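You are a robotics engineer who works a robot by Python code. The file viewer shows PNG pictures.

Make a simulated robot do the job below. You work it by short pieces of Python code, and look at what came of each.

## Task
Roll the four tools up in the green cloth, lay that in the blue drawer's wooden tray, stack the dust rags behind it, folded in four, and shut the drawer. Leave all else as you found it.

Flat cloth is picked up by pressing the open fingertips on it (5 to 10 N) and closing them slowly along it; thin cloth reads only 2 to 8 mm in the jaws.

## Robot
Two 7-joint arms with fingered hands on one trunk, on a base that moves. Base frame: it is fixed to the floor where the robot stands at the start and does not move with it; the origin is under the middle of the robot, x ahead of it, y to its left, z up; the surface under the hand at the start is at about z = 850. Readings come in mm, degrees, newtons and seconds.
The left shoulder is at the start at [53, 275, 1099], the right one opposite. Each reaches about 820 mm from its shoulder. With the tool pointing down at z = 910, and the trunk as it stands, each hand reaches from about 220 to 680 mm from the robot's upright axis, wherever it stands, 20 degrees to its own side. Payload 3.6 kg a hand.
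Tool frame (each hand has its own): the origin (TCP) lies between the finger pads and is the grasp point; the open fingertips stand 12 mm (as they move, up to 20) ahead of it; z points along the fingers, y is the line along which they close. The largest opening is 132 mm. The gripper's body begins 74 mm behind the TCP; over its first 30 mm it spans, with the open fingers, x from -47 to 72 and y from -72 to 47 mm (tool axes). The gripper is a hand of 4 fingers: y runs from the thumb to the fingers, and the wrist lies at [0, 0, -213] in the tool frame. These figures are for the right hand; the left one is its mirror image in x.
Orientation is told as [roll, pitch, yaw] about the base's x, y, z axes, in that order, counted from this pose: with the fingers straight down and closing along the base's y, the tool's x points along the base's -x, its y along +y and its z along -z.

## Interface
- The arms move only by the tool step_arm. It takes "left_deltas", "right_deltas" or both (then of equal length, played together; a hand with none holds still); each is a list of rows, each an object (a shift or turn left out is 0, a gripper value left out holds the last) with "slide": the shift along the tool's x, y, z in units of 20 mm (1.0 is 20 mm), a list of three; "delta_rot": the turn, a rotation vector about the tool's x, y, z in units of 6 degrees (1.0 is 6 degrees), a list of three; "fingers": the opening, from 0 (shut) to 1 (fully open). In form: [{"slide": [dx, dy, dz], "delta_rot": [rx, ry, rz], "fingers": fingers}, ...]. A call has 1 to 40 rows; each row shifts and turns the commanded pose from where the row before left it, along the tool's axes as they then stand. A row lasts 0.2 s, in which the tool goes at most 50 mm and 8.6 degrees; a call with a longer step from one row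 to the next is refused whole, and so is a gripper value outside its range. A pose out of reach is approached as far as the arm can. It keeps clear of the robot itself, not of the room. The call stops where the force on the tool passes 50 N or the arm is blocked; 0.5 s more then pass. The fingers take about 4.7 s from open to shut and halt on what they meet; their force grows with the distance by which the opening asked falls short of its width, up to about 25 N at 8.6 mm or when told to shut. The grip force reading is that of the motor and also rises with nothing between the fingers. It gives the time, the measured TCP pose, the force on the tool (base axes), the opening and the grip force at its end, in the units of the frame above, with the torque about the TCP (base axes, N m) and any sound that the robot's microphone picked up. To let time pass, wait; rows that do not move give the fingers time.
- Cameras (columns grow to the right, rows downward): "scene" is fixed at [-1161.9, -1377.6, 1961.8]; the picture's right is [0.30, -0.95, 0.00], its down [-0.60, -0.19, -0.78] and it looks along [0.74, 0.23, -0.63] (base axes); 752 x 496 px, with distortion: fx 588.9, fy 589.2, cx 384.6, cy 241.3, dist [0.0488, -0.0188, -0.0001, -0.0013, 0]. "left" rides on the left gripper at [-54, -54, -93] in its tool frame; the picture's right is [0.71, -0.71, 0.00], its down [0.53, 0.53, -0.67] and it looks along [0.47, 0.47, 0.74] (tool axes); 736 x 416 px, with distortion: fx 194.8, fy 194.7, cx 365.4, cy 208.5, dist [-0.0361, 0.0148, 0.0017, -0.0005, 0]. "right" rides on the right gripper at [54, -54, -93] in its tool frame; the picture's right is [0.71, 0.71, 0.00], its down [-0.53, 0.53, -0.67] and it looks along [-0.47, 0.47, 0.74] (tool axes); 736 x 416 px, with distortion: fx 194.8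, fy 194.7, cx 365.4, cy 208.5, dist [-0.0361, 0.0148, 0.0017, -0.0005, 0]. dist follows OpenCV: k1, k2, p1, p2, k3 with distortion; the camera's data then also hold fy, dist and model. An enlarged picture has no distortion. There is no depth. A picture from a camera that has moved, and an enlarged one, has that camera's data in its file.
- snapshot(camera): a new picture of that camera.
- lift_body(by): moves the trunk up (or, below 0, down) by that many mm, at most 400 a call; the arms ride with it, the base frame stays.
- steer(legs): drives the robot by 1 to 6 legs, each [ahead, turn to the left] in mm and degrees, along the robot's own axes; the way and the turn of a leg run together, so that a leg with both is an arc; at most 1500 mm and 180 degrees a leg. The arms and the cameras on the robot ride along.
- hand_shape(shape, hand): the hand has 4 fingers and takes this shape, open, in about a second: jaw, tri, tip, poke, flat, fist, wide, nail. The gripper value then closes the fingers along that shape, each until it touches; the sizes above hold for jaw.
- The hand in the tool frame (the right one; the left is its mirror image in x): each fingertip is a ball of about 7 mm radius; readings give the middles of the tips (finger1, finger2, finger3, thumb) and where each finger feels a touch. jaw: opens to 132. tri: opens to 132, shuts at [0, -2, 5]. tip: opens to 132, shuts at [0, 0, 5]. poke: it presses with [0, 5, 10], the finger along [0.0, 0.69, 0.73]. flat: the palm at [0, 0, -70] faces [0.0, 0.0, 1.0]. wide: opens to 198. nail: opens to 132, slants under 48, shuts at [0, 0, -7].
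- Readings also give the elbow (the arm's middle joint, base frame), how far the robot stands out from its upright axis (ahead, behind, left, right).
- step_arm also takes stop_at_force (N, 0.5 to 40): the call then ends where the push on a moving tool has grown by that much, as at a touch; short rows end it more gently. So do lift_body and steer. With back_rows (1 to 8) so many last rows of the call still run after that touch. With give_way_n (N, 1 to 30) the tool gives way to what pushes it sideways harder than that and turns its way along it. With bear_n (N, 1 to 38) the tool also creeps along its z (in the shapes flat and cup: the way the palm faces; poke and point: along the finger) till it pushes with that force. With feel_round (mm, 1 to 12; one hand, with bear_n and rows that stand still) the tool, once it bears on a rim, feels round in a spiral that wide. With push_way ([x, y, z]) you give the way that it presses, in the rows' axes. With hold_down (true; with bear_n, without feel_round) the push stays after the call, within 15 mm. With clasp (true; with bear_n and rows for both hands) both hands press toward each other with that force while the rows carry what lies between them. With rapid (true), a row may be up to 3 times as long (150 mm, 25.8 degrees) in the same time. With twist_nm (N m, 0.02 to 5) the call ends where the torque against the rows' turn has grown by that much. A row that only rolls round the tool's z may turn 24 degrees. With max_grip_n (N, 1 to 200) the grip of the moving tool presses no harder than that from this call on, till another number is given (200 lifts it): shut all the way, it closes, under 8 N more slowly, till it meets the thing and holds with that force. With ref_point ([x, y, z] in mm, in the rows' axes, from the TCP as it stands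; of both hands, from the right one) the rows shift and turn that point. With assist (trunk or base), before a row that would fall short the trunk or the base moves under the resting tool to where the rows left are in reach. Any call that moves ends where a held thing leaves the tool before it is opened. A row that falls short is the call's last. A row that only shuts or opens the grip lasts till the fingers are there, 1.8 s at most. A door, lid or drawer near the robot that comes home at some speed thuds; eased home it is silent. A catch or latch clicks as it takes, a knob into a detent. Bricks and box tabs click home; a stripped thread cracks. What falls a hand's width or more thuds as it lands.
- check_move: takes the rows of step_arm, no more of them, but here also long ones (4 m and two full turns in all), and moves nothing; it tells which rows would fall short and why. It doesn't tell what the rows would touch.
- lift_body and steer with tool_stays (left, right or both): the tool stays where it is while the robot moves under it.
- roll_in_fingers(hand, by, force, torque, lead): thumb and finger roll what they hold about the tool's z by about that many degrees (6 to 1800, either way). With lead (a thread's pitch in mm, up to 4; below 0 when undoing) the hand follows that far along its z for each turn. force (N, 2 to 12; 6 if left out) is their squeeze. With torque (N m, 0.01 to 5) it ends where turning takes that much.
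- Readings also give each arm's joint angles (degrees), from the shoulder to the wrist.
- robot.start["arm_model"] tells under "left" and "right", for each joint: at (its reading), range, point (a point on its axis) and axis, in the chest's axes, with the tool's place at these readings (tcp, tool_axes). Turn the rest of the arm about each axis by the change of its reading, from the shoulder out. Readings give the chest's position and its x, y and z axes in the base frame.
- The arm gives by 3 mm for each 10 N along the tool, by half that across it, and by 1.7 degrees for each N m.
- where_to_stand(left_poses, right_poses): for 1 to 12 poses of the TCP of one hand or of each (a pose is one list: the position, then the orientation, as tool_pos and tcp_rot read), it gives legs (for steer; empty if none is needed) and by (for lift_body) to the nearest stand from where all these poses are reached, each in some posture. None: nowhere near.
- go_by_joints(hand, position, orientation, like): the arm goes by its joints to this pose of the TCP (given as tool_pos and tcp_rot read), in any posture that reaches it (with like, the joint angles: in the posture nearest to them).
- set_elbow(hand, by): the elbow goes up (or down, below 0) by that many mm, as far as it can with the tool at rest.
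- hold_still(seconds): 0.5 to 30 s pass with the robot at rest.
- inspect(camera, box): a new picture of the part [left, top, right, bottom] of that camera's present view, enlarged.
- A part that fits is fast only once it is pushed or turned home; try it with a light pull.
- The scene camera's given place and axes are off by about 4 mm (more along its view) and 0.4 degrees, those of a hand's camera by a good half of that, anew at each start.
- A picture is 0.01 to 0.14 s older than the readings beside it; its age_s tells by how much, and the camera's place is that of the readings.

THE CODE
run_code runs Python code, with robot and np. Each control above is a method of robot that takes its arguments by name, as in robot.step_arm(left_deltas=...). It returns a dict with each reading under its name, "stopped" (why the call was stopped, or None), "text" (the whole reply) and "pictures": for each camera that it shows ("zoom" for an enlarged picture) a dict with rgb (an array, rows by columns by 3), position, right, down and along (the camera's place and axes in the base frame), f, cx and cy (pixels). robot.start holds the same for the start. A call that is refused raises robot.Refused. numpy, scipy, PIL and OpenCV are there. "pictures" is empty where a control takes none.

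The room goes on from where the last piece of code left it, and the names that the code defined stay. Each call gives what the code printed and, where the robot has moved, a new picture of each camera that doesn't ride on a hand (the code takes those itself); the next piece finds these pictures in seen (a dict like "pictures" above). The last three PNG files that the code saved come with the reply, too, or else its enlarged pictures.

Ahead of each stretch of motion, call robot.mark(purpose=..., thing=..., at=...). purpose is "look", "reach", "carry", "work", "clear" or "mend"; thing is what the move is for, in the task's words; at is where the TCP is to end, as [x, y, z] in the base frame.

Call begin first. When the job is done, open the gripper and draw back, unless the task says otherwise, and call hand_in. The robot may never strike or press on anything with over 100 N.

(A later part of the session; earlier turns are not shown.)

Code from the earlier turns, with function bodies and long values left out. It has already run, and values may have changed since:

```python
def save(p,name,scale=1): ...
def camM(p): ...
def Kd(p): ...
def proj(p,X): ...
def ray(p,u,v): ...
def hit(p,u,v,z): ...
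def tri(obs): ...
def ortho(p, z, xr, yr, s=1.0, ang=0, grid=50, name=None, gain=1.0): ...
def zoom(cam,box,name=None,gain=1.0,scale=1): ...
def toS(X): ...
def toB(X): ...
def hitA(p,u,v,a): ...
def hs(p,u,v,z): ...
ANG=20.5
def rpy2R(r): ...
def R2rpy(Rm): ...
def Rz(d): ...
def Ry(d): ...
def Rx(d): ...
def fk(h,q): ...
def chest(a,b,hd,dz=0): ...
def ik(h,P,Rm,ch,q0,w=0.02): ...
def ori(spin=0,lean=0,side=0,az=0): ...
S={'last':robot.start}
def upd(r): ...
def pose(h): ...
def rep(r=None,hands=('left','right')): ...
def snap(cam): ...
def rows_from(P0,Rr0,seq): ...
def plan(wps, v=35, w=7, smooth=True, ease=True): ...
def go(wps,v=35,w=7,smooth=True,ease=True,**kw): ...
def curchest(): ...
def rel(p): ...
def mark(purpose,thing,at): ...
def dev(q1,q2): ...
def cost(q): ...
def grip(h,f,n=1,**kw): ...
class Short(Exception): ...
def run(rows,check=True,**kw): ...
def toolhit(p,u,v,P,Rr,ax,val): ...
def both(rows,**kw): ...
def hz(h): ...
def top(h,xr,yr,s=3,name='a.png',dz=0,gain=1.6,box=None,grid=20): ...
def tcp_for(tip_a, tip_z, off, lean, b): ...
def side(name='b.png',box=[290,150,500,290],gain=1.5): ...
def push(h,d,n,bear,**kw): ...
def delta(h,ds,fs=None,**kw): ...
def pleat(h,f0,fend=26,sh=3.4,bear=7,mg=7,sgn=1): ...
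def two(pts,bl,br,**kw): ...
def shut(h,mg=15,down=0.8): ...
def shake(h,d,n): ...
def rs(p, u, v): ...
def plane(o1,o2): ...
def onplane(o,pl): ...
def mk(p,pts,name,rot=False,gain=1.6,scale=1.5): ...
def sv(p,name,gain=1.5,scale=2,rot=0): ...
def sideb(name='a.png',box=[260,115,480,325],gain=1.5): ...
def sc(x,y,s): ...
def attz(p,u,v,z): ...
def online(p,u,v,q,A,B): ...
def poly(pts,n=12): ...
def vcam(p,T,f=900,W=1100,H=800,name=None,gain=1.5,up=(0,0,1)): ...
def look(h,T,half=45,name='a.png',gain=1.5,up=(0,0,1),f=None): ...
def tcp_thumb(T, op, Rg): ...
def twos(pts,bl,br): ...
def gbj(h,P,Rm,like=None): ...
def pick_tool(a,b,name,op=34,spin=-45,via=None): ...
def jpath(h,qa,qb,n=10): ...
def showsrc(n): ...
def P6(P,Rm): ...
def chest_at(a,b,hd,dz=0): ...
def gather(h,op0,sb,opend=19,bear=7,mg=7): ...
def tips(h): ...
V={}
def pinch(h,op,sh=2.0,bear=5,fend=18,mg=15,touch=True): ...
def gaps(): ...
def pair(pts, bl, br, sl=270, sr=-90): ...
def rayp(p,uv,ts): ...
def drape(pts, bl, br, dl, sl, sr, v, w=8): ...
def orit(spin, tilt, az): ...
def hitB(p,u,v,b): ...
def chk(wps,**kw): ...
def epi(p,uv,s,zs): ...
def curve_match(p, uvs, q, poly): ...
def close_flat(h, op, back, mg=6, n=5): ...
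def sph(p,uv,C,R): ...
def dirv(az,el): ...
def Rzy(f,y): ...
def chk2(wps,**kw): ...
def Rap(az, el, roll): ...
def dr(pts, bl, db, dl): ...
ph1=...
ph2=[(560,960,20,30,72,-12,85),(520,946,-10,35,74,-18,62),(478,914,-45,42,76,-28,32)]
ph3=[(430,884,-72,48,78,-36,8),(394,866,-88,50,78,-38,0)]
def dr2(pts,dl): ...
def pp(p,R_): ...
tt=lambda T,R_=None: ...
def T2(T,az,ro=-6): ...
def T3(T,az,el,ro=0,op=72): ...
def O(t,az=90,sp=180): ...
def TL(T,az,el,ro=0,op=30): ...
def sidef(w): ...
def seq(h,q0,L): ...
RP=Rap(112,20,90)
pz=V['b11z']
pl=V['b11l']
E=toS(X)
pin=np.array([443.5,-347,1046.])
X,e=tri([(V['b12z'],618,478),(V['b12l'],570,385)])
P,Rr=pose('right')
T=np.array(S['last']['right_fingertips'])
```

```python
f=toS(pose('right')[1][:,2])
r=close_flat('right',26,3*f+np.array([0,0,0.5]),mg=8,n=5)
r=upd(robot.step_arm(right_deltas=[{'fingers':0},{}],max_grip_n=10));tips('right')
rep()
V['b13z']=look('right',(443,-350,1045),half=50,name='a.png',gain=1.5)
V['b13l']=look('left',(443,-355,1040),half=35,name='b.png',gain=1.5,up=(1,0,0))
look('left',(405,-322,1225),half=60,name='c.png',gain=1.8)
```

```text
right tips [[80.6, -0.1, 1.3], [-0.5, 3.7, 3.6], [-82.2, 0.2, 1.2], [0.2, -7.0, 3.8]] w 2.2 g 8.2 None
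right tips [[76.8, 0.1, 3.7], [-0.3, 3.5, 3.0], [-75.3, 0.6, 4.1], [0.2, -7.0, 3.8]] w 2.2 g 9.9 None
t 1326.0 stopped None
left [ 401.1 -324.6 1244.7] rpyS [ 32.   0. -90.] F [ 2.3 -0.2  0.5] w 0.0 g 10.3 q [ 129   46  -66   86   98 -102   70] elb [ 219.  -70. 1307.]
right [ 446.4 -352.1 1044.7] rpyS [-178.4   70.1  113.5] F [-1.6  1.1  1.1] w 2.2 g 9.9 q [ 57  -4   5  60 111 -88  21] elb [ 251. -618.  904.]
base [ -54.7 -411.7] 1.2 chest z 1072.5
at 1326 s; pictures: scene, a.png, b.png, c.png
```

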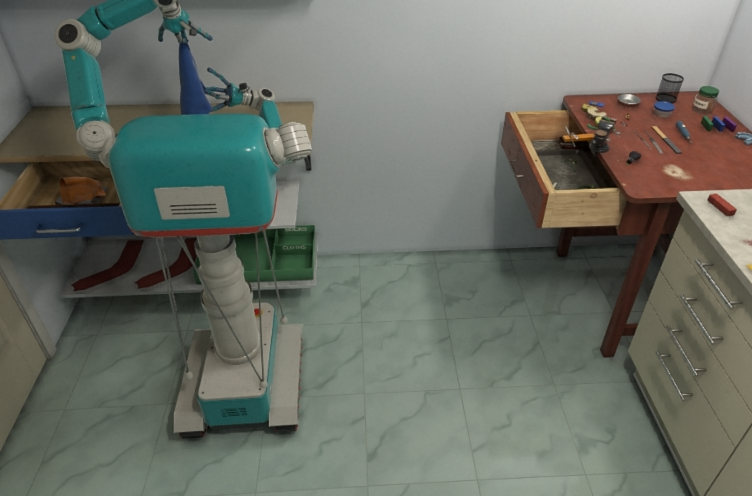

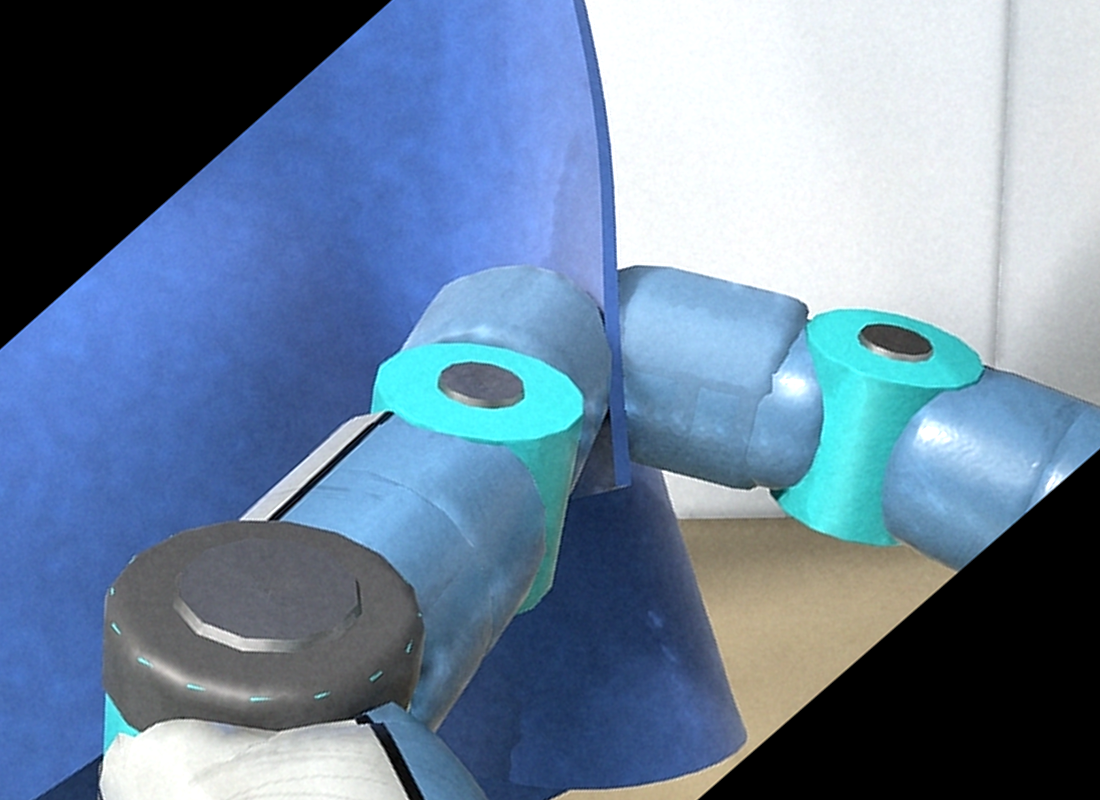

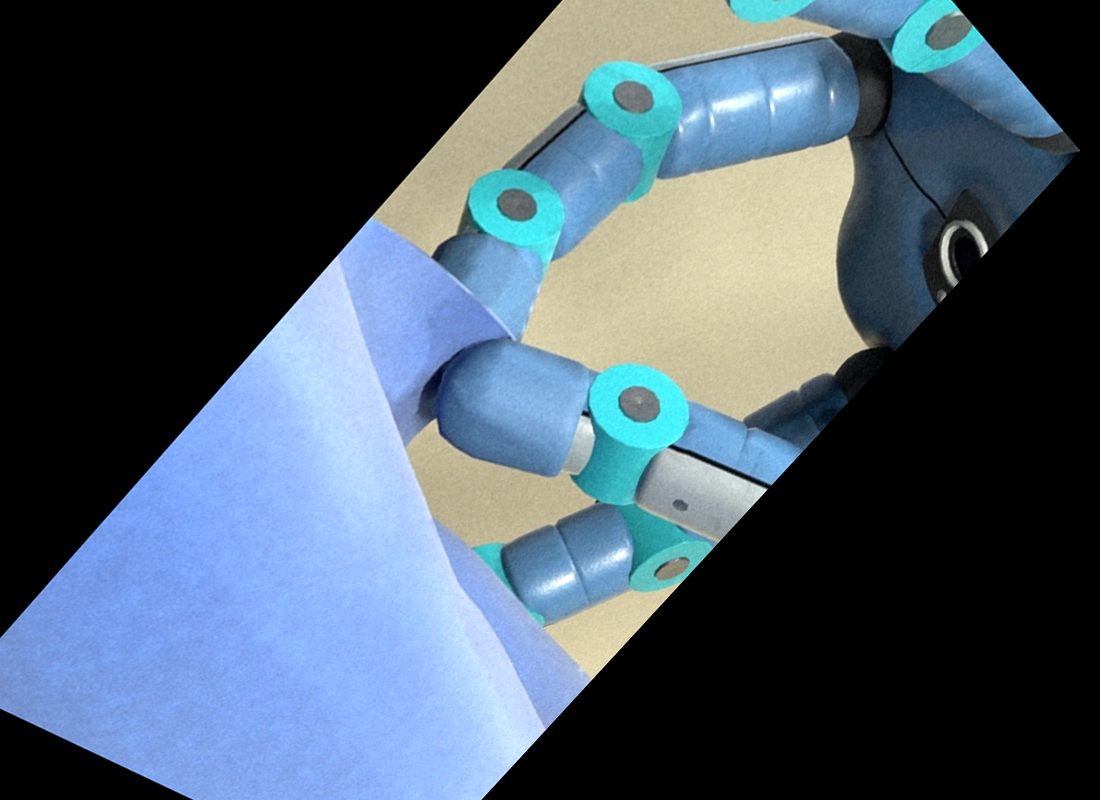

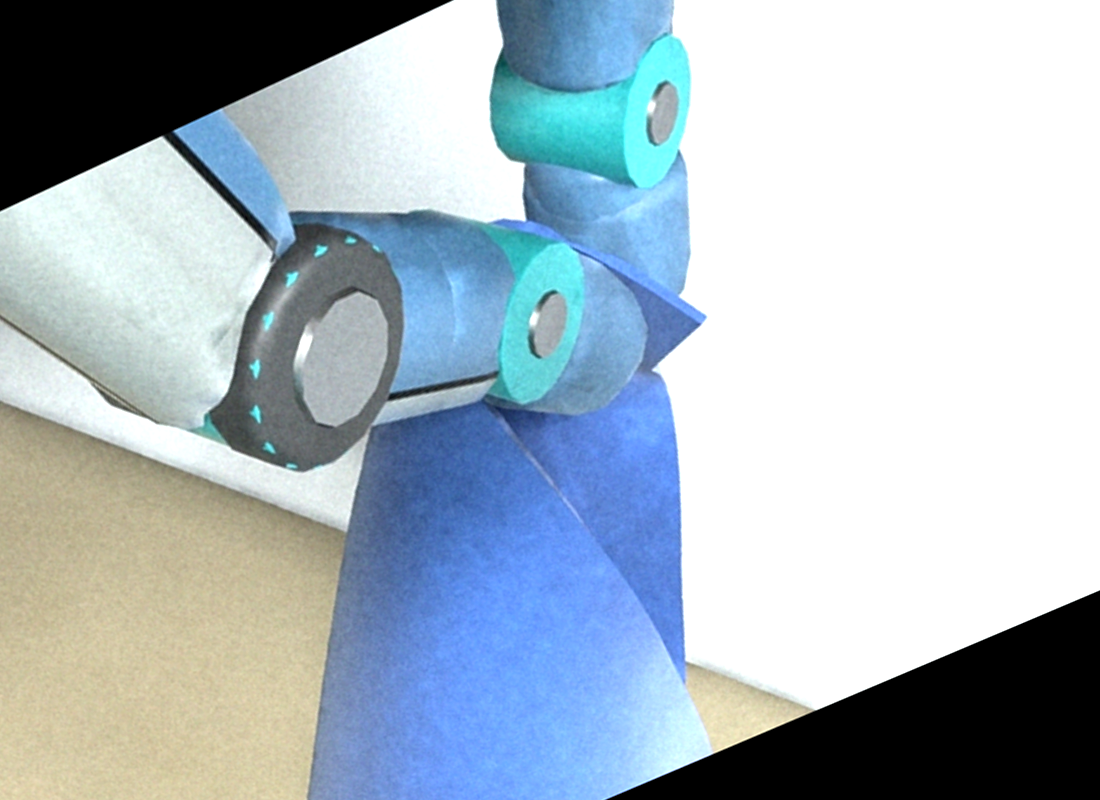

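```python
qL=np.array(S['last']['left_joint angles']);ch=curchest()
for P_ in [(405,-320,1160),(480,-325,1000),(350,-335,885)]:
    for t,az in [(0,0),(20,0),(30,270),(30,315),(25,90),(25,180)]:
        q=np.array([105,40,-62,90,90,-95,100.]);q,e,el=ik('left',toB(np.array(P_,float)),orit(330,t,az),ch,q)
        print(P_,t,az,q.round(),round(e,1),'max spin ~',round(330+168-q[6]))
print(ph1,ph2,ph3,sep='\n')
```

```text
(405, -320, 1160) 0 0 [ 118.   37.  -66.   69.  113. -112.  123.] 0.0 max spin ~ 375
(405, -320, 1160) 20 0 [ 115.   43.  -60.   90.   98. -105.  133.] 0.0 max spin ~ 365
(405, -320, 1160) 30 270 [102.  49. -49.  83. 118. -93. 126.] 0.0 max spin ~ 372
(405, -320, 1160) 30 315 [105.  53. -51. 100. 100. -89. 135.] 0.0 max spin ~ 363
(405, -320, 1160) 25 90 [ 139.   24. -107.   57.  128. -112.  108.] 0.0 max spin ~ 390
(405, -320, 1160) 25 180 [ 135.   28. -118.   47.  161. -112.   98.] 15.9 max spin ~ 400
(480, -325, 1000) 0 0 [ 100.   30.  -67.   66.   96. -101.  117.] 0.0 max spin ~ 381
(480, -325, 1000) 20 0 [ 98.  38. -67.  90.  81. -92. 131.] 0.0 max spin ~ 367
(480, -325, 1000) 30 270 [ 86.  42. -54.  78. 105. -83. 113.] 0.0 max spin ~ 385
(480, -325, 1000) 30 315 [ 87.  47. -57.  98.  83. -76. 129.] 0.0 max spin ~ 369
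(480, -325, 1000) 25 90 [ 110.   16.  -83.   50.   93. -112.  112.] 0.0 max spin ~ 386
(480, -325, 1000) 25 180 [ 114.   10. -129.   18.  161. -112.   85.] 9.0 max spin ~ 413
(350, -335, 885) 0 0 [ 88.  37. -72. 106.  91. -90. 145.] 0.0 max spin ~ 353
(350, -335, 885) 20 0 [ 85.  37. -70. 121.  68. -95. 158.] 0.0 max spin ~ 340
(350, -335, 885) 30 270 [ 71.  51. -60. 116.  92. -67. 134.] 0.0 max spin ~ 364
(350, -335, 885) 30 315 [ 68.  46. -58. 129.  61. -80. 152.] 0.0 max spin ~ 346
(350, -335, 885) 25 90 [  98.   23.  -81.   92.   94. -107.  147.] 0.0 max spin ~ 351
(350, -335, 885) 25 180 [ 87.  31. -71.  83. 111. -99. 130.] 0.0 max spin ~ 368
[(330, 1148, 0, 10, 88, -8, 90), (325, 1075, 0, 10, 88, -8, 90), (420, 1056, 20, 18, 82, -8, 95), (500, 1016, 33, 25, 76, -8, 98), (578, 956, 35, 30, 72, -12, 95)]
[(560, 960, 20, 30, 72, -12, 85), (520, 946, -10, 35, 74, -18, 62), (478, 914, -45, 42, 76, -28, 32)]
[(430, 884, -72, 48, 78, -36, 8), (394, 866, -88, 50, 78, -38, 0)]
at 1326 s; pictures: none, as the robot has not moved
```

```python
RL1=orit(366,12,300)
W={'left':[((403,-323,1215),orit(305,25,0),None),((404,-321,1188),orit(340,17,340),None),((405,-320,1168),RL1,None)],
   'right':[((432,-440,1065),Rap(102,5,90),None),((412,-495,1120),Rap(95,-14,90),None),((402,-520,1165),Rap(92,-28,90),None)]}
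print(chk2(W,v=20,w=6))
mark('work','blue rag',(402,-535,1165))
f0=[toS(S['last'][h+'_force']) for h in ('left','right')]
r=go(W,v=20,w=6,stop_at_force=5)
rep();tips('left');tips('right')
V['b14r']=look('right',(405,-420,1060),half=130,name='a.png',gain=1.5)
V['b14l']=look('left',(405,-340,1130),half=110,name='b.png',gain=1.5)
V['b14s']=zoom('scene',[150,10,310,120],name='c.png',gain=1.5,scale=1.5)
```

```text
(19, 'every row is in reach')
t 1335.5 stopped None
left [ 404.2 -320.3 1168.3] rpyS [-10.8  -4.9   6.6] F [2.4 0.3 1.2] w 0.0 g 10.8 q [121  47 -72  79 119 -97 160] elb [ 241.  -53. 1271.]
right [ 401.2 -519.8 1164.5] rpyS [  0.9  62.  -87.2] F [-1.3  0.7  1.6] w 1.4 g 10.1 q [ 69  34   0  97 102 -98  71] elb [ 293. -791. 1013.]
base [ -54.7 -411.7] 1.2 chest z 1071.8
left tips [[-83.6, -0.2, 0.9], [0.1, 2.8, 9.0], [75.2, 0.2, 4.3], [0.0, -5.0, 6.6]] w 0.0 g 10.8 None
right tips [[74.8, 1.4, 4.2], [-0.3, 3.5, 3.0], [-75.3, 0.6, 4.1], [0.2, -7.0, 3.8]] w 1.4 g 10.1 None
at 1338 s; pictures: scene, a.png, b.png, c.png
```

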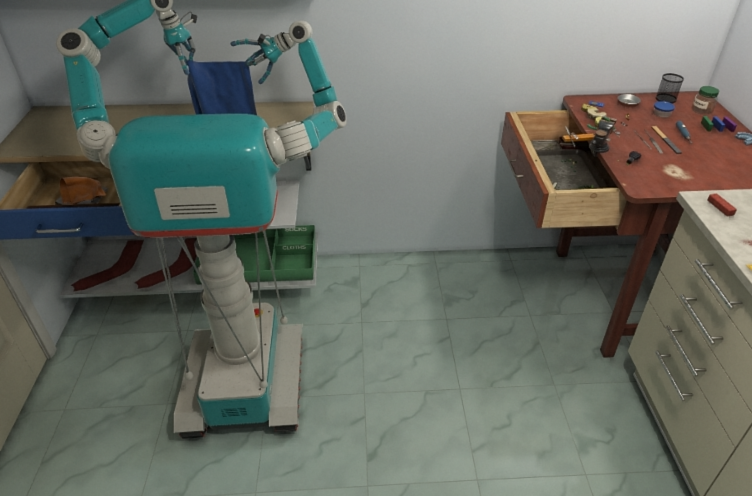

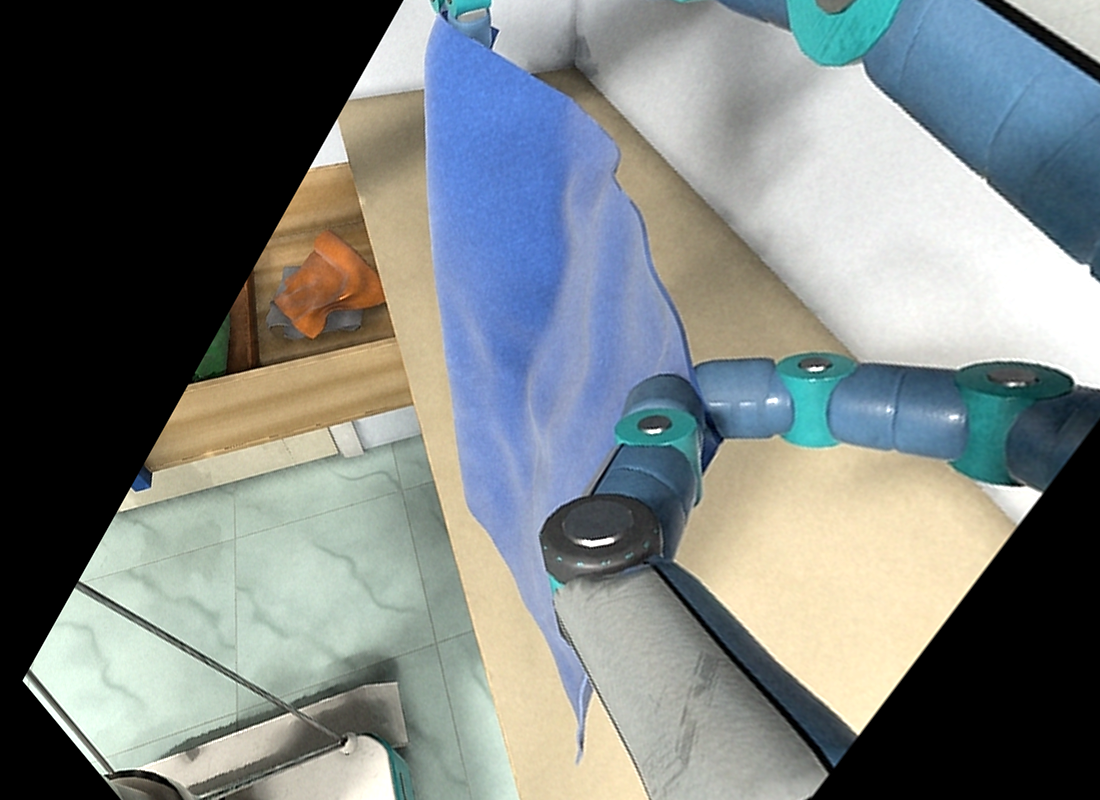

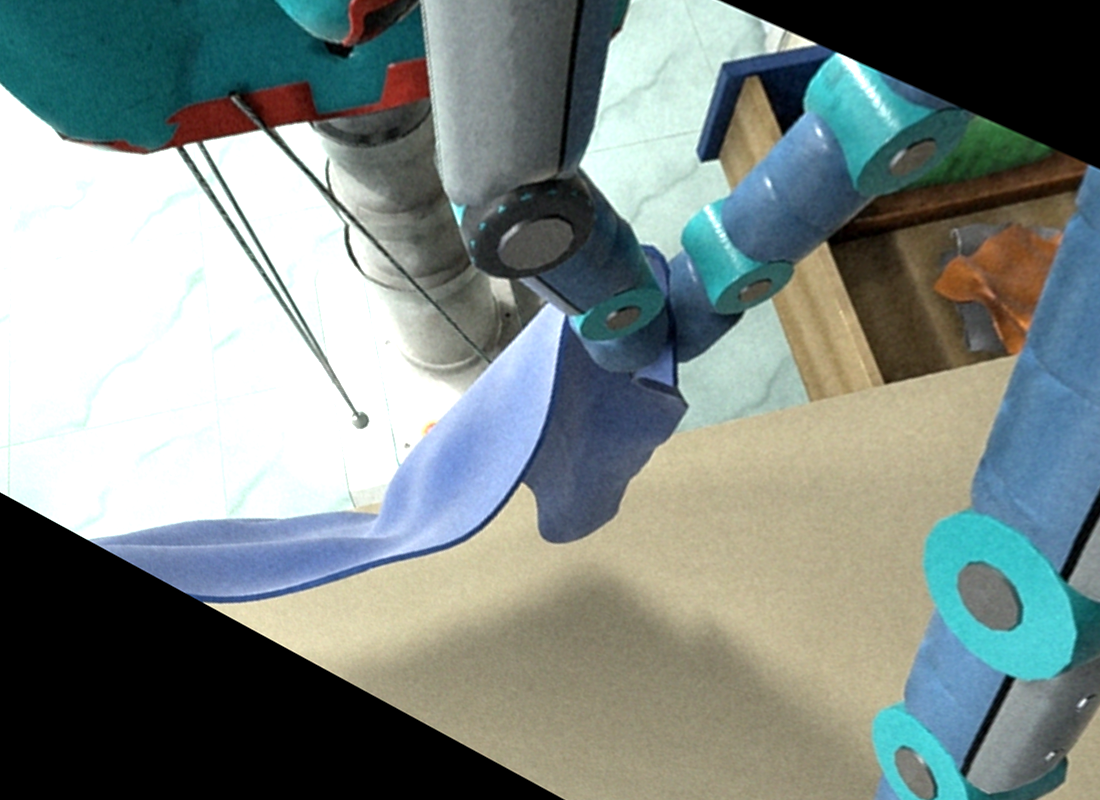

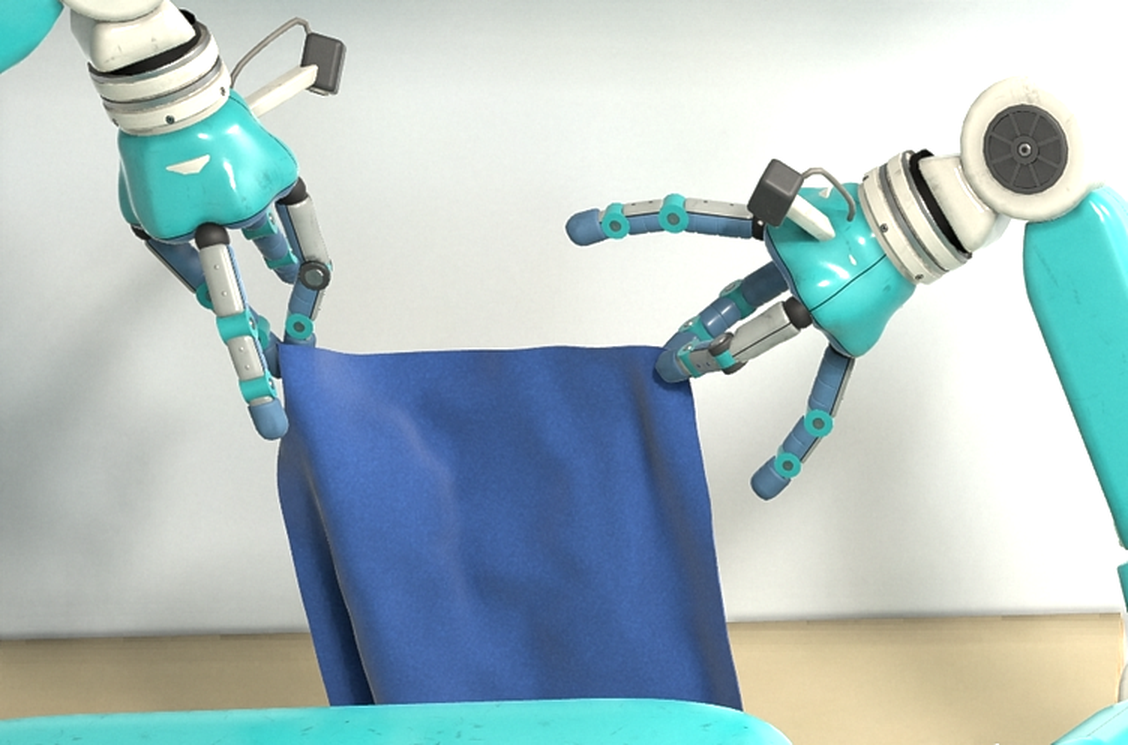

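```python
fL=toS(S['last']['left_force']);fR=toS(S['last']['right_force'])
b_=-520
for d in (12,5,4,3,3):
    b_-=d
    r=go({'right':[((402,b_,1166),Rap(92,-28,90),None)]},v=7,stop_at_force=3)
    dl=toS(r['left_force'])-fL;drr=toS(r['right_force'])-fR
    print(b_,dl.round(1),drr.round(1),r['stopped'])
    if dl[1]<-0.7 or r['stopped']: break
rep();tips('left');tips('right')
V['b15r']=look('right',(405,-420,1060),half=130,name='a.png',gain=1.5)
V['b15l']=look('left',(405,-340,1130),half=110,name='b.png',gain=1.5)
V['b15s']=zoom('scene',[150,10,310,120],name='c.png',gain=1.5,scale=1.5)
```

```text
-532 [-0.3 -0.6 -0.5] [-0.  -0.1 -0.1] None
-537 [-0.4 -0.5 -0.4] [-0.3  0.3 -0.2] None
-541 [-0.5 -0.5 -0.5] [-0.9 -0.3  0.1] None
-544 [-0.4 -0.5 -0.5] [-0.1 -0.1  0.1] None
-547 [-0.6 -0.4 -0.6] [-0.1 -0.1  0.1] None
t 1343.1 stopped None
left [ 404.4 -319.9 1168.6] rpyS [-10.8  -4.9   6.6] F [ 1.8 -0.1  0.6] w 0.0 g 10.4 q [121  47 -72  79 119 -97 160] elb [ 241.  -53. 1272.]
right [ 402.2 -547.3 1166. ] rpyS [ -0.6  62.1 -88.5] F [-1.5  0.7  1.7] w 1.4 g 9.8 q [  68   37    1   96  106 -100   70] elb [ 285. -810. 1017.]
base [ -54.7 -411.7] 1.2 chest z 1072.3
left tips [[-83.6, -0.2, 0.9], [0.1, 2.8, 9.0], [75.2, 0.2, 4.3], [0.0, -5.0, 6.6]] w 0.0 g 10.4 None
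right tips [[74.8, 1.4, 4.2], [-0.3, 3.5, 3.0], [-75.3, 0.6, 4.1], [0.2, -7.0, 3.8]] w 1.4 g 9.8 None
at 1344 s; pictures: scene, a.png, b.png, c.png
```

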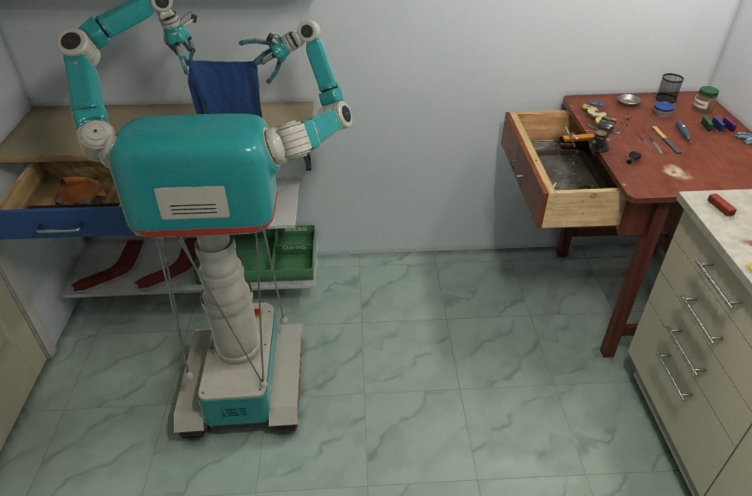

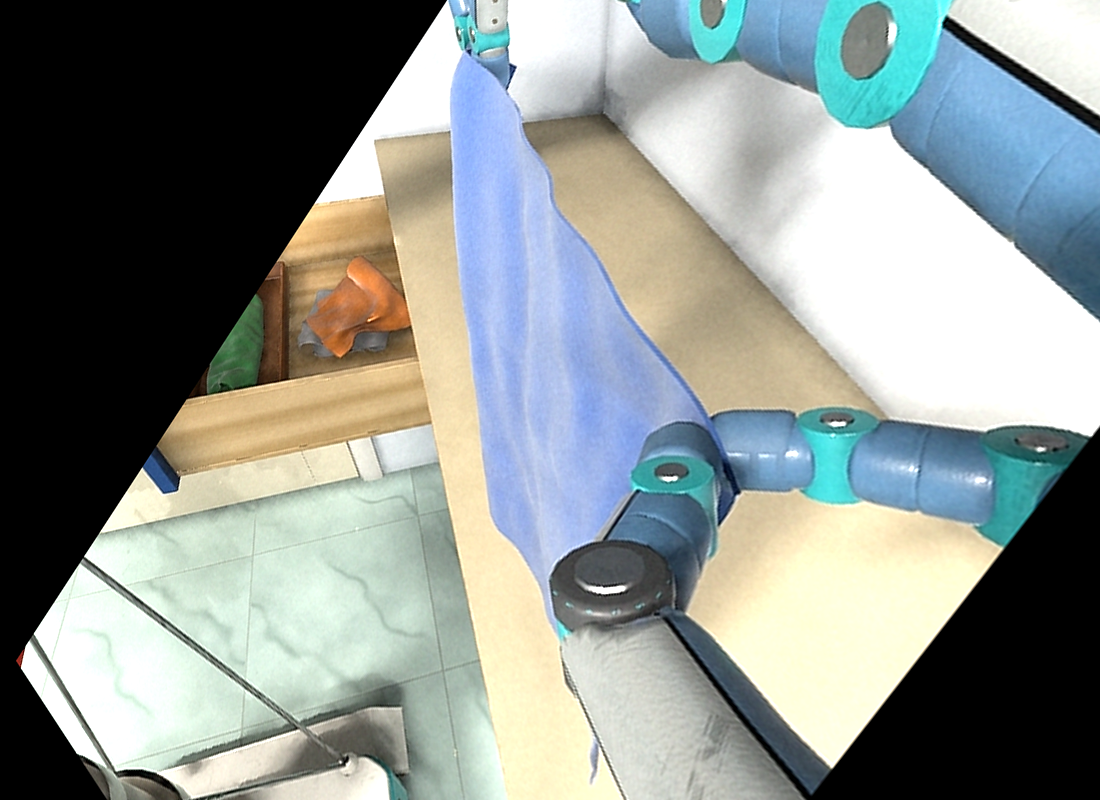

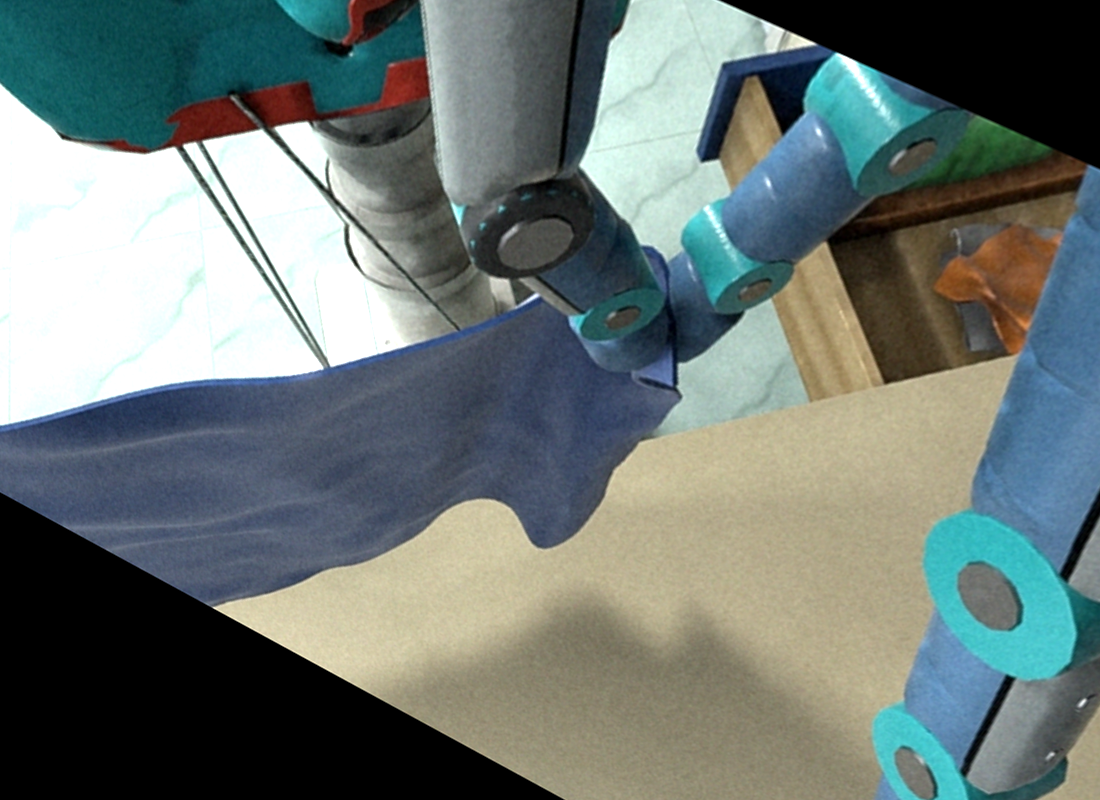

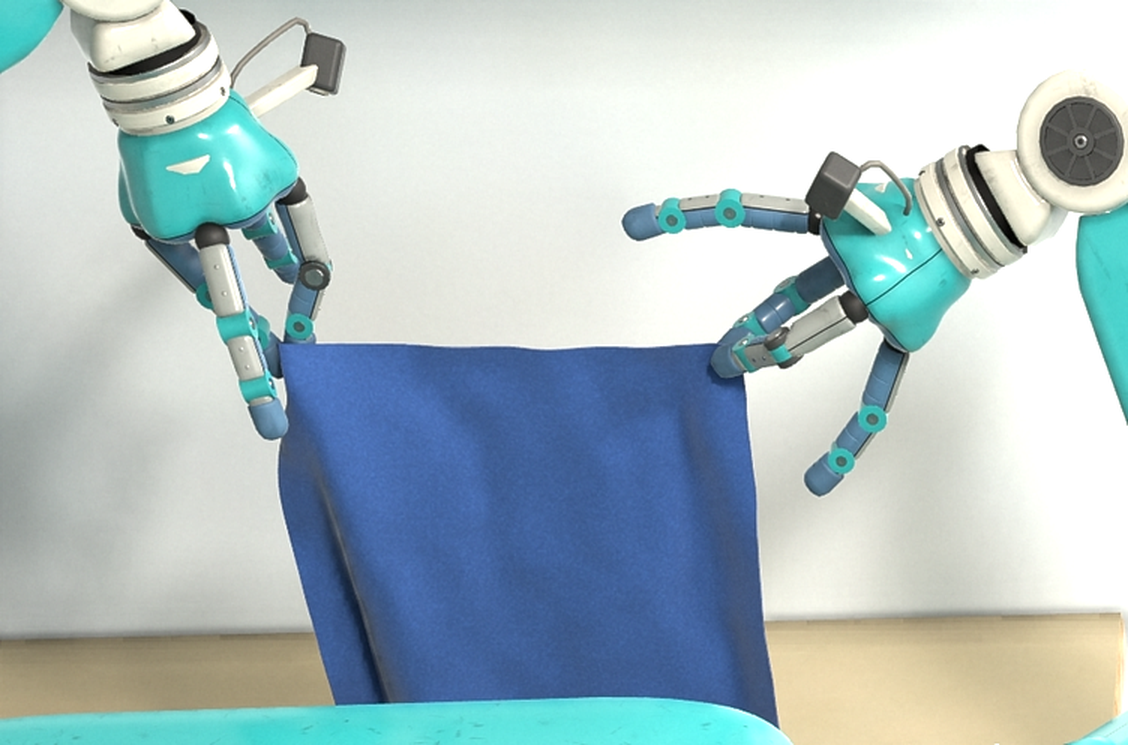

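```python
fL=toS(S['last']['left_force']);fR=toS(S['last']['right_force'])
for d in (6,4,3,3):
    b_-=d
    r=go({'right':[((402,b_,1166),Rap(92,-28,90),None)]},v=6,stop_at_force=2.5)
    dl=toS(r['left_force'])-fL;drr=toS(r['right_force'])-fR
    print(b_,dl.round(1),drr.round(1),r['stopped'])
    if dl[1]<-0.6 or r['stopped']: break
rep();tips('left');tips('right')
V['b15r']=look('right',(405,-420,1060),half=130,name='a.png',gain=1.5)
V['b15l']=look('left',(405,-370,1050),half=110,name='b.png',gain=1.5)
V['b15s']=zoom('scene',[150,10,310,120],name='c.png',gain=1.5,scale=1.5)
```

```text
-553 [ 0.2 -0.3  0. ] [-0.2  0.1  0.3] None
-557 [-0.4 -1.9 -0.1] [0.2 0.3 0.2] None
t 1345.6 stopped None
left [ 404.7 -319.7 1168.4] rpyS [-10.8  -4.9   6.6] F [ 1.4 -2.   0.5] w 0.0 g 10.0 q [121  47 -72  79 119 -97 160] elb [ 241.  -53. 1272.]
right [ 402.3 -557.2 1166. ] rpyS [  0.8  61.6 -87.5] F [-1.2  1.   1.9] w 1.4 g 10.1 q [ 67  39   1  96 108 -99  68] elb [ 280. -822. 1020.]
base [ -54.7 -411.7] 1.2 chest z 1073.1
left tips [[-83.6, -0.2, 0.9], [0.1, 2.8, 9.0], [75.2, 0.2, 4.3], [0.0, -5.0, 6.6]] w 0.0 g 10.0 None
right tips [[74.8, 1.4, 4.2], [-0.3, 3.5, 3.0], [-75.3, 0.6, 4.1], [0.2, -7.0, 3.8]] w 1.4 g 10.1 None
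at 1348 s; pictures: scene, a.png, b.png, c.png
```

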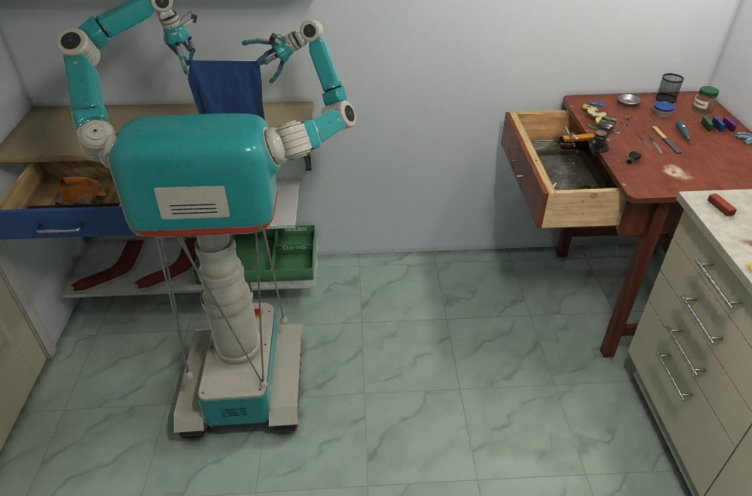

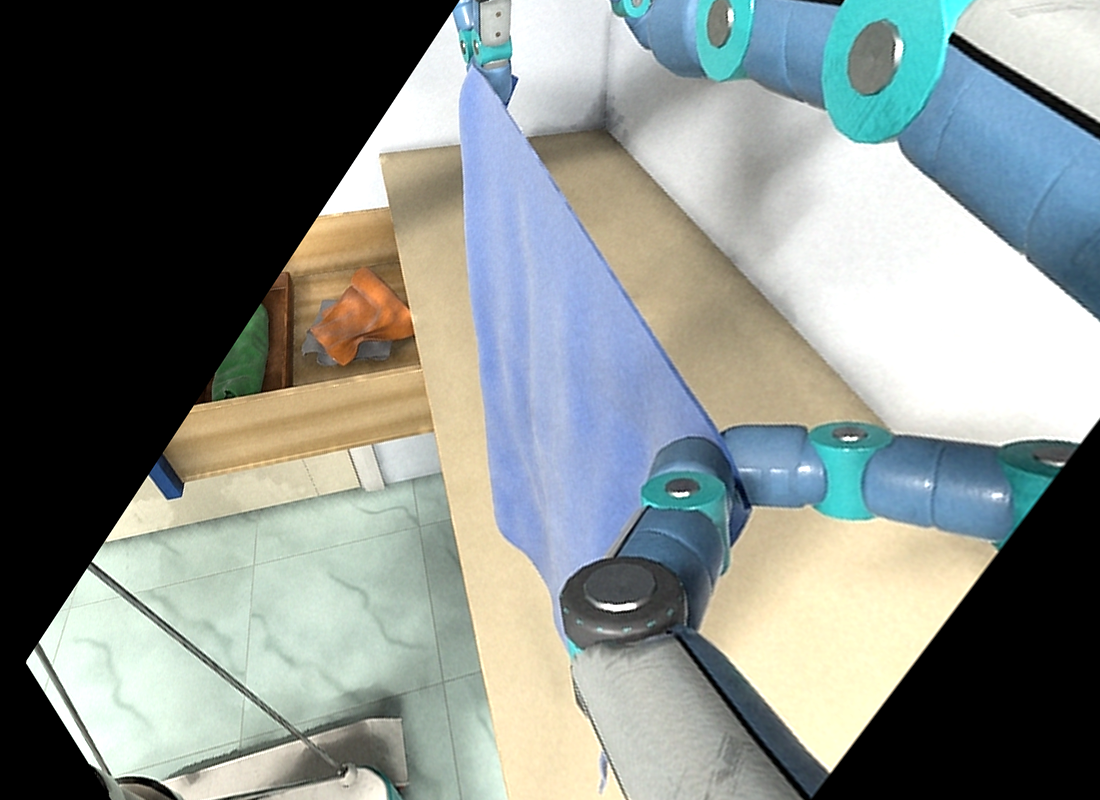

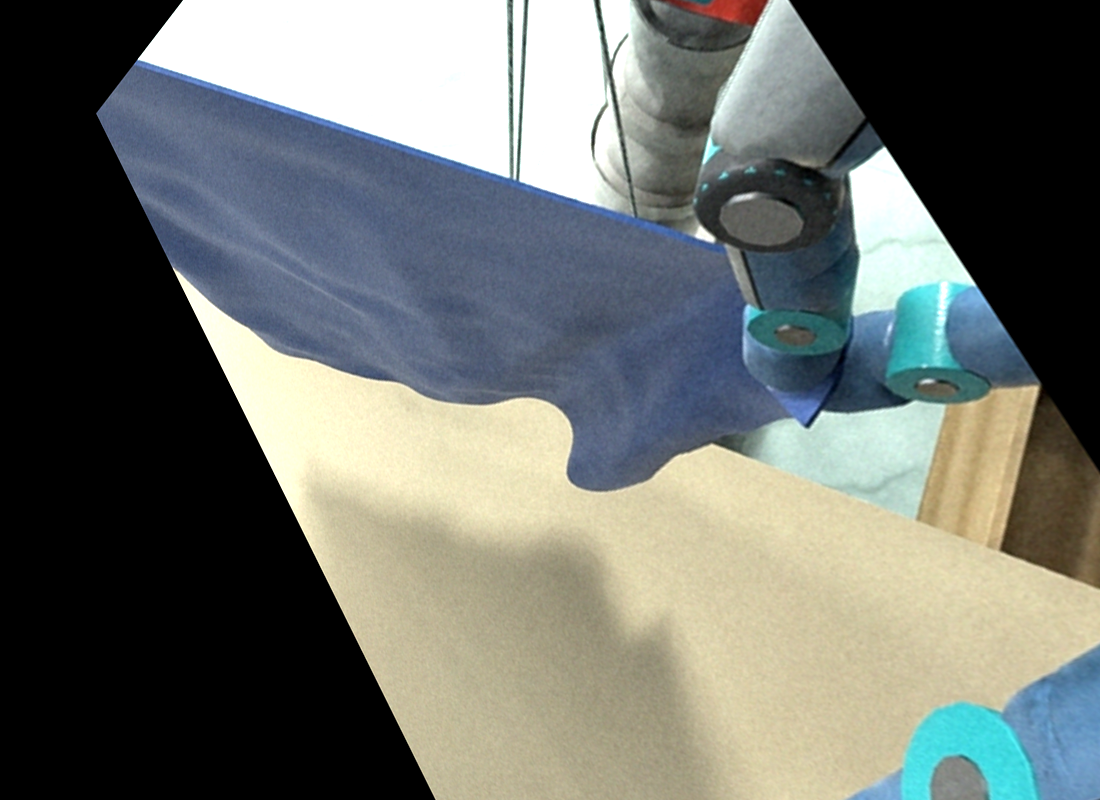

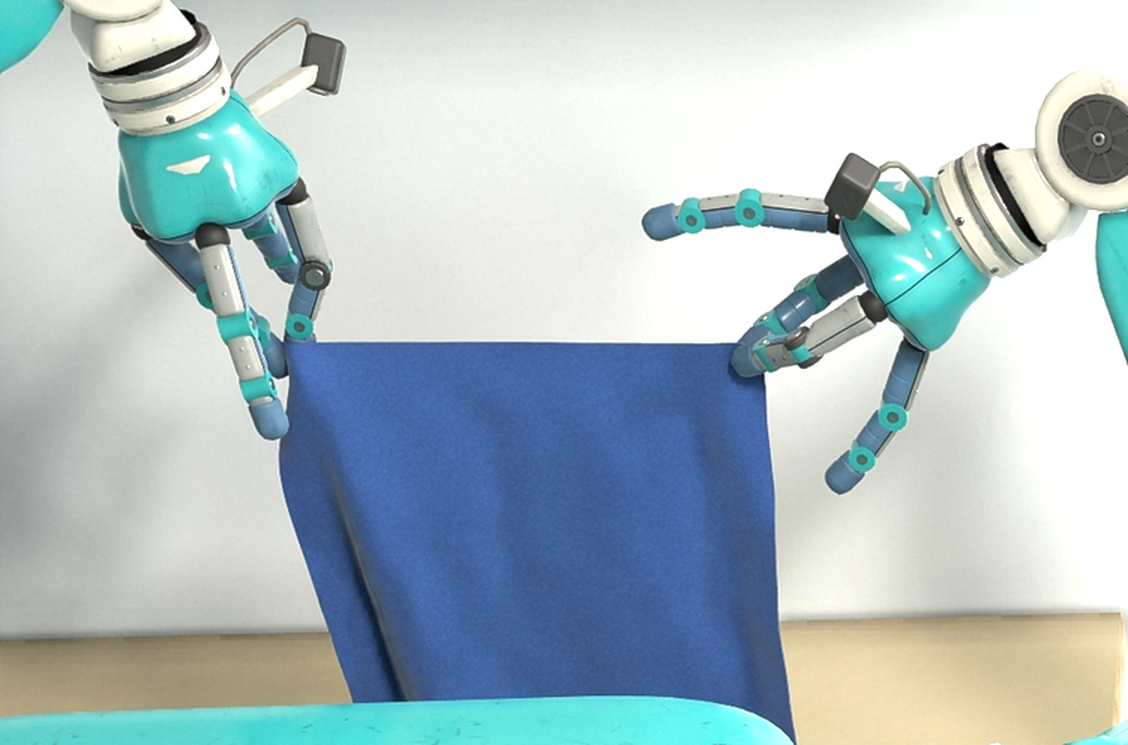

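```python
V['b16r']=look('right',(400,-480,905),half=55,name='a.png',gain=1.5,up=(0,1,0))
V['b16l']=look('left',(400,-450,905),half=75,name='b.png',gain=1.5,up=(1,0,0))
p=snap('left');ortho(p,903,(330,480),(-600,-290),3.5,ang=ANG,name='c.png',gain=1.5,grid=20)
```

```text
at 1348 s; pictures: a.png, b.png, c.png
```

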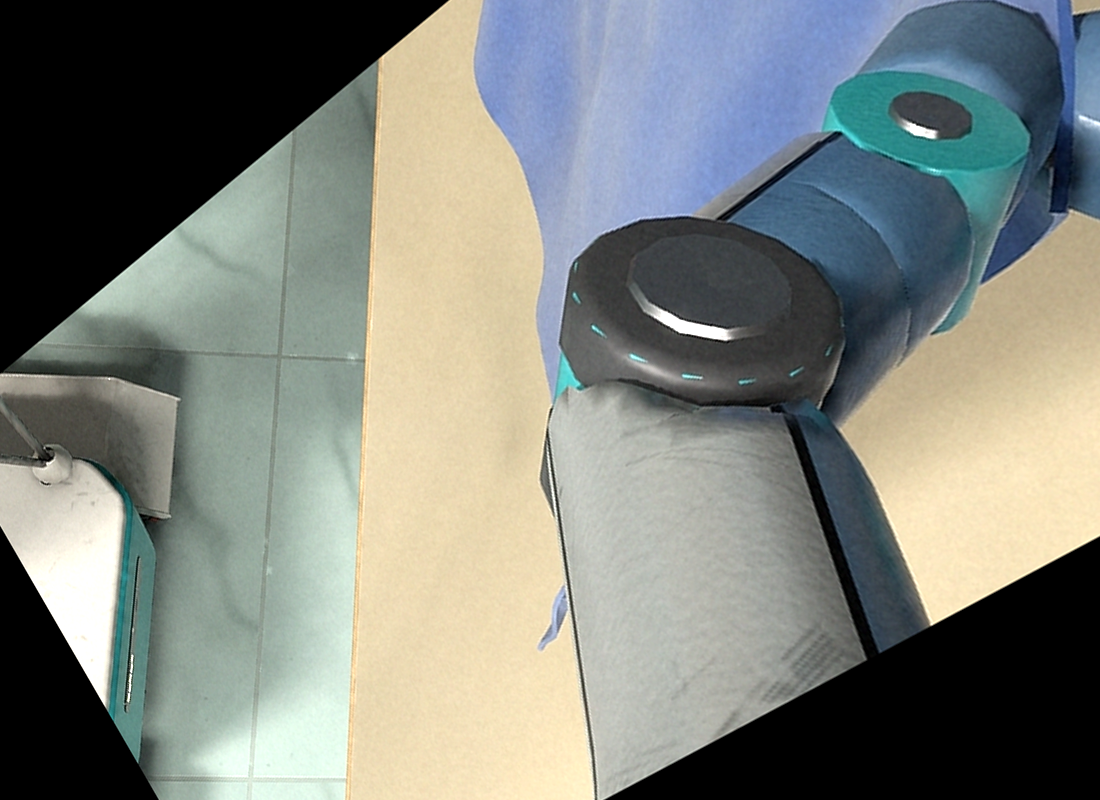

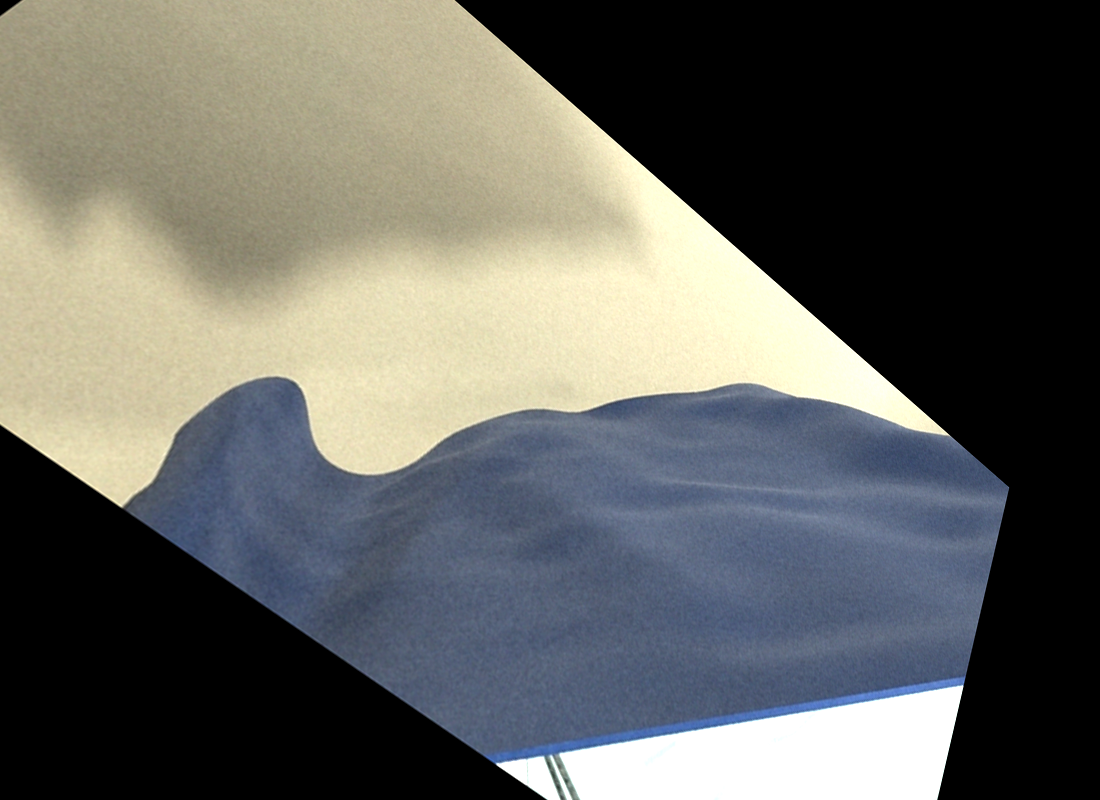

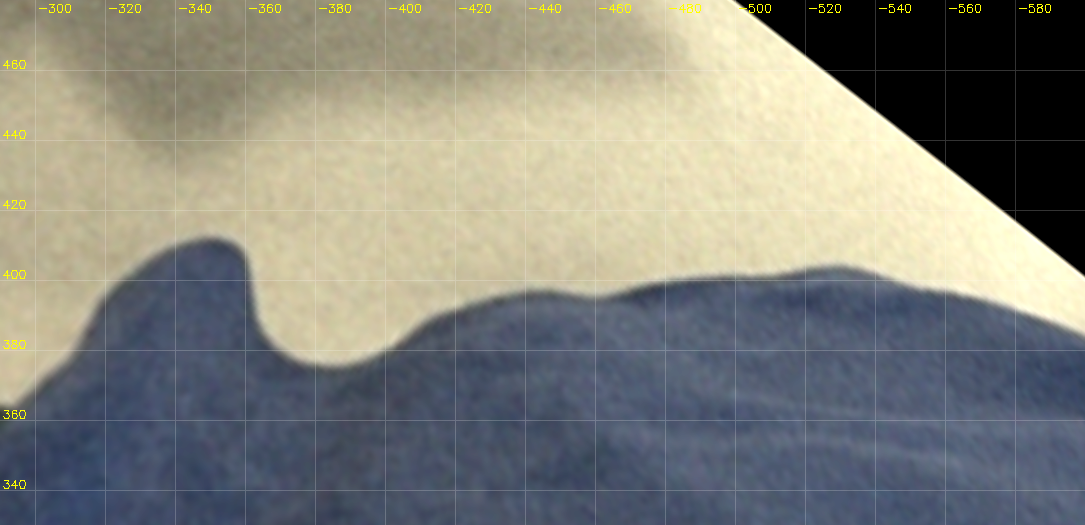

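```python
def two(pts,db=229):
    L=[];R_=[]
    for a,b,z,(sp,t,az),(ra,re,ro) in pts:
        RL_=orit(sp,t,az);RR_=Rap(ra,re,ro)
        L.append((np.array([a,b,z])-8*toS(RL_[:,2]),RL_,None));R_.append((np.array([a-2,b-db,z+4.0])-3.5*toS(RR_[:,2]),RR_,None))
    return {'left':L,'right':R_}
A1=[(325,-295,1150,(356,18,280),(92,-28,90)),(320,-280,1090,(354,20,275),(92,-28,90)),(320,-276,1020,(352,22,275),(92,-28,90))]
A2=[(385,-290,985,(362,20,275),(92,-28,98)),(455,-306,962,(372,18,275),(92,-28,106)),(515,-318,952,(378,16,275),(90,-28,110))]
A3=[(500,-320,950,(376,16,275),(88,-28,92)),(455,-321,946,(372,18,275),(84,-30,66)),(410,-322,924,(366,20,275),(78,-33,40)),(370,-322,893,(360,24,272),(73,-35,16)),(339,-322,869,(356,26,270),(70,-36,2))]
print(chk2(two(A1),v=30,w=6));print(chk2(two(A1+A2),v=35,w=7));print(chk2(two(A1+A2+A3),v=45,w=8))
```

```text
(9, 'every row is in reach')
(14, 'every row is in reach')
(23, 'every row is in reach')
at 1348 s; pictures: scene
```

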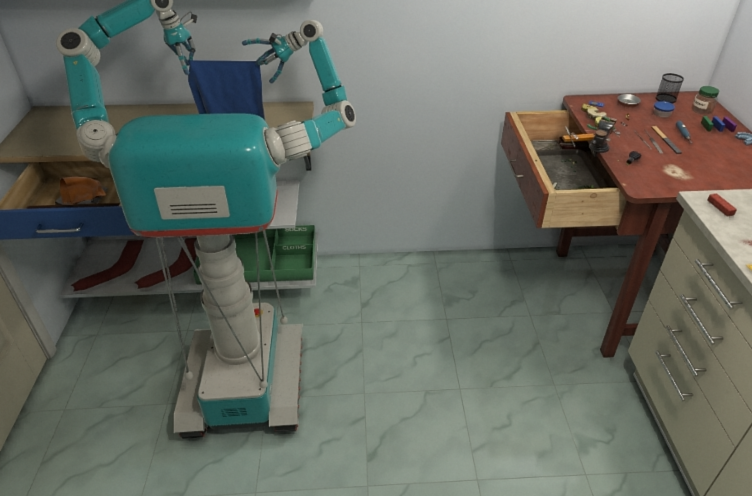

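```python
mark('work','blue rag',(515,-318,958))
r=go(two(A1+A2[:1]),v=20,w=5,stop_at_force=5)
rep();tips('left');tips('right')
V['b17r']=look('right',(360,-400,880),half=110,name='a.png',gain=1.5)
V['b17l']=look('left',(350,-380,870),half=120,name='b.png',gain=1.5,up=(1,0,0))
```

```text
t 1359.3 stopped None
left [ 384.9 -287.7  992.6] rpyS [-20.   -0.9   2.2] F [ 2.1 -0.9  0.8] w 0.0 g 9.9 q [ 97  60 -72 107 112 -74 159] elb [ 243.   41. 1172.]
right [ 382.2 -522.   991.2] rpyS [ -14.5   61.  -104.5] F [-1.8  0.9  1.8] w 1.4 g 10.3 q [ 42  33  -5 110  97 -89  66] elb [ 214. -825.  892.]
base [ -54.7 -411.7] 1.2 chest z 1072.7
left tips [[-83.6, -0.2, 0.9], [0.1, 2.8, 9.0], [75.2, 0.2, 4.3], [0.0, -5.0, 6.6]] w 0.0 g 9.9 None
right tips [[74.8, 1.4, 4.2], [-0.3, 3.5, 3.0], [-75.3, 0.6, 4.1], [-0.8, -5.3, 4.3]] w 1.4 g 10.3 None
at 1360 s; pictures: scene, a.png, b.png
```

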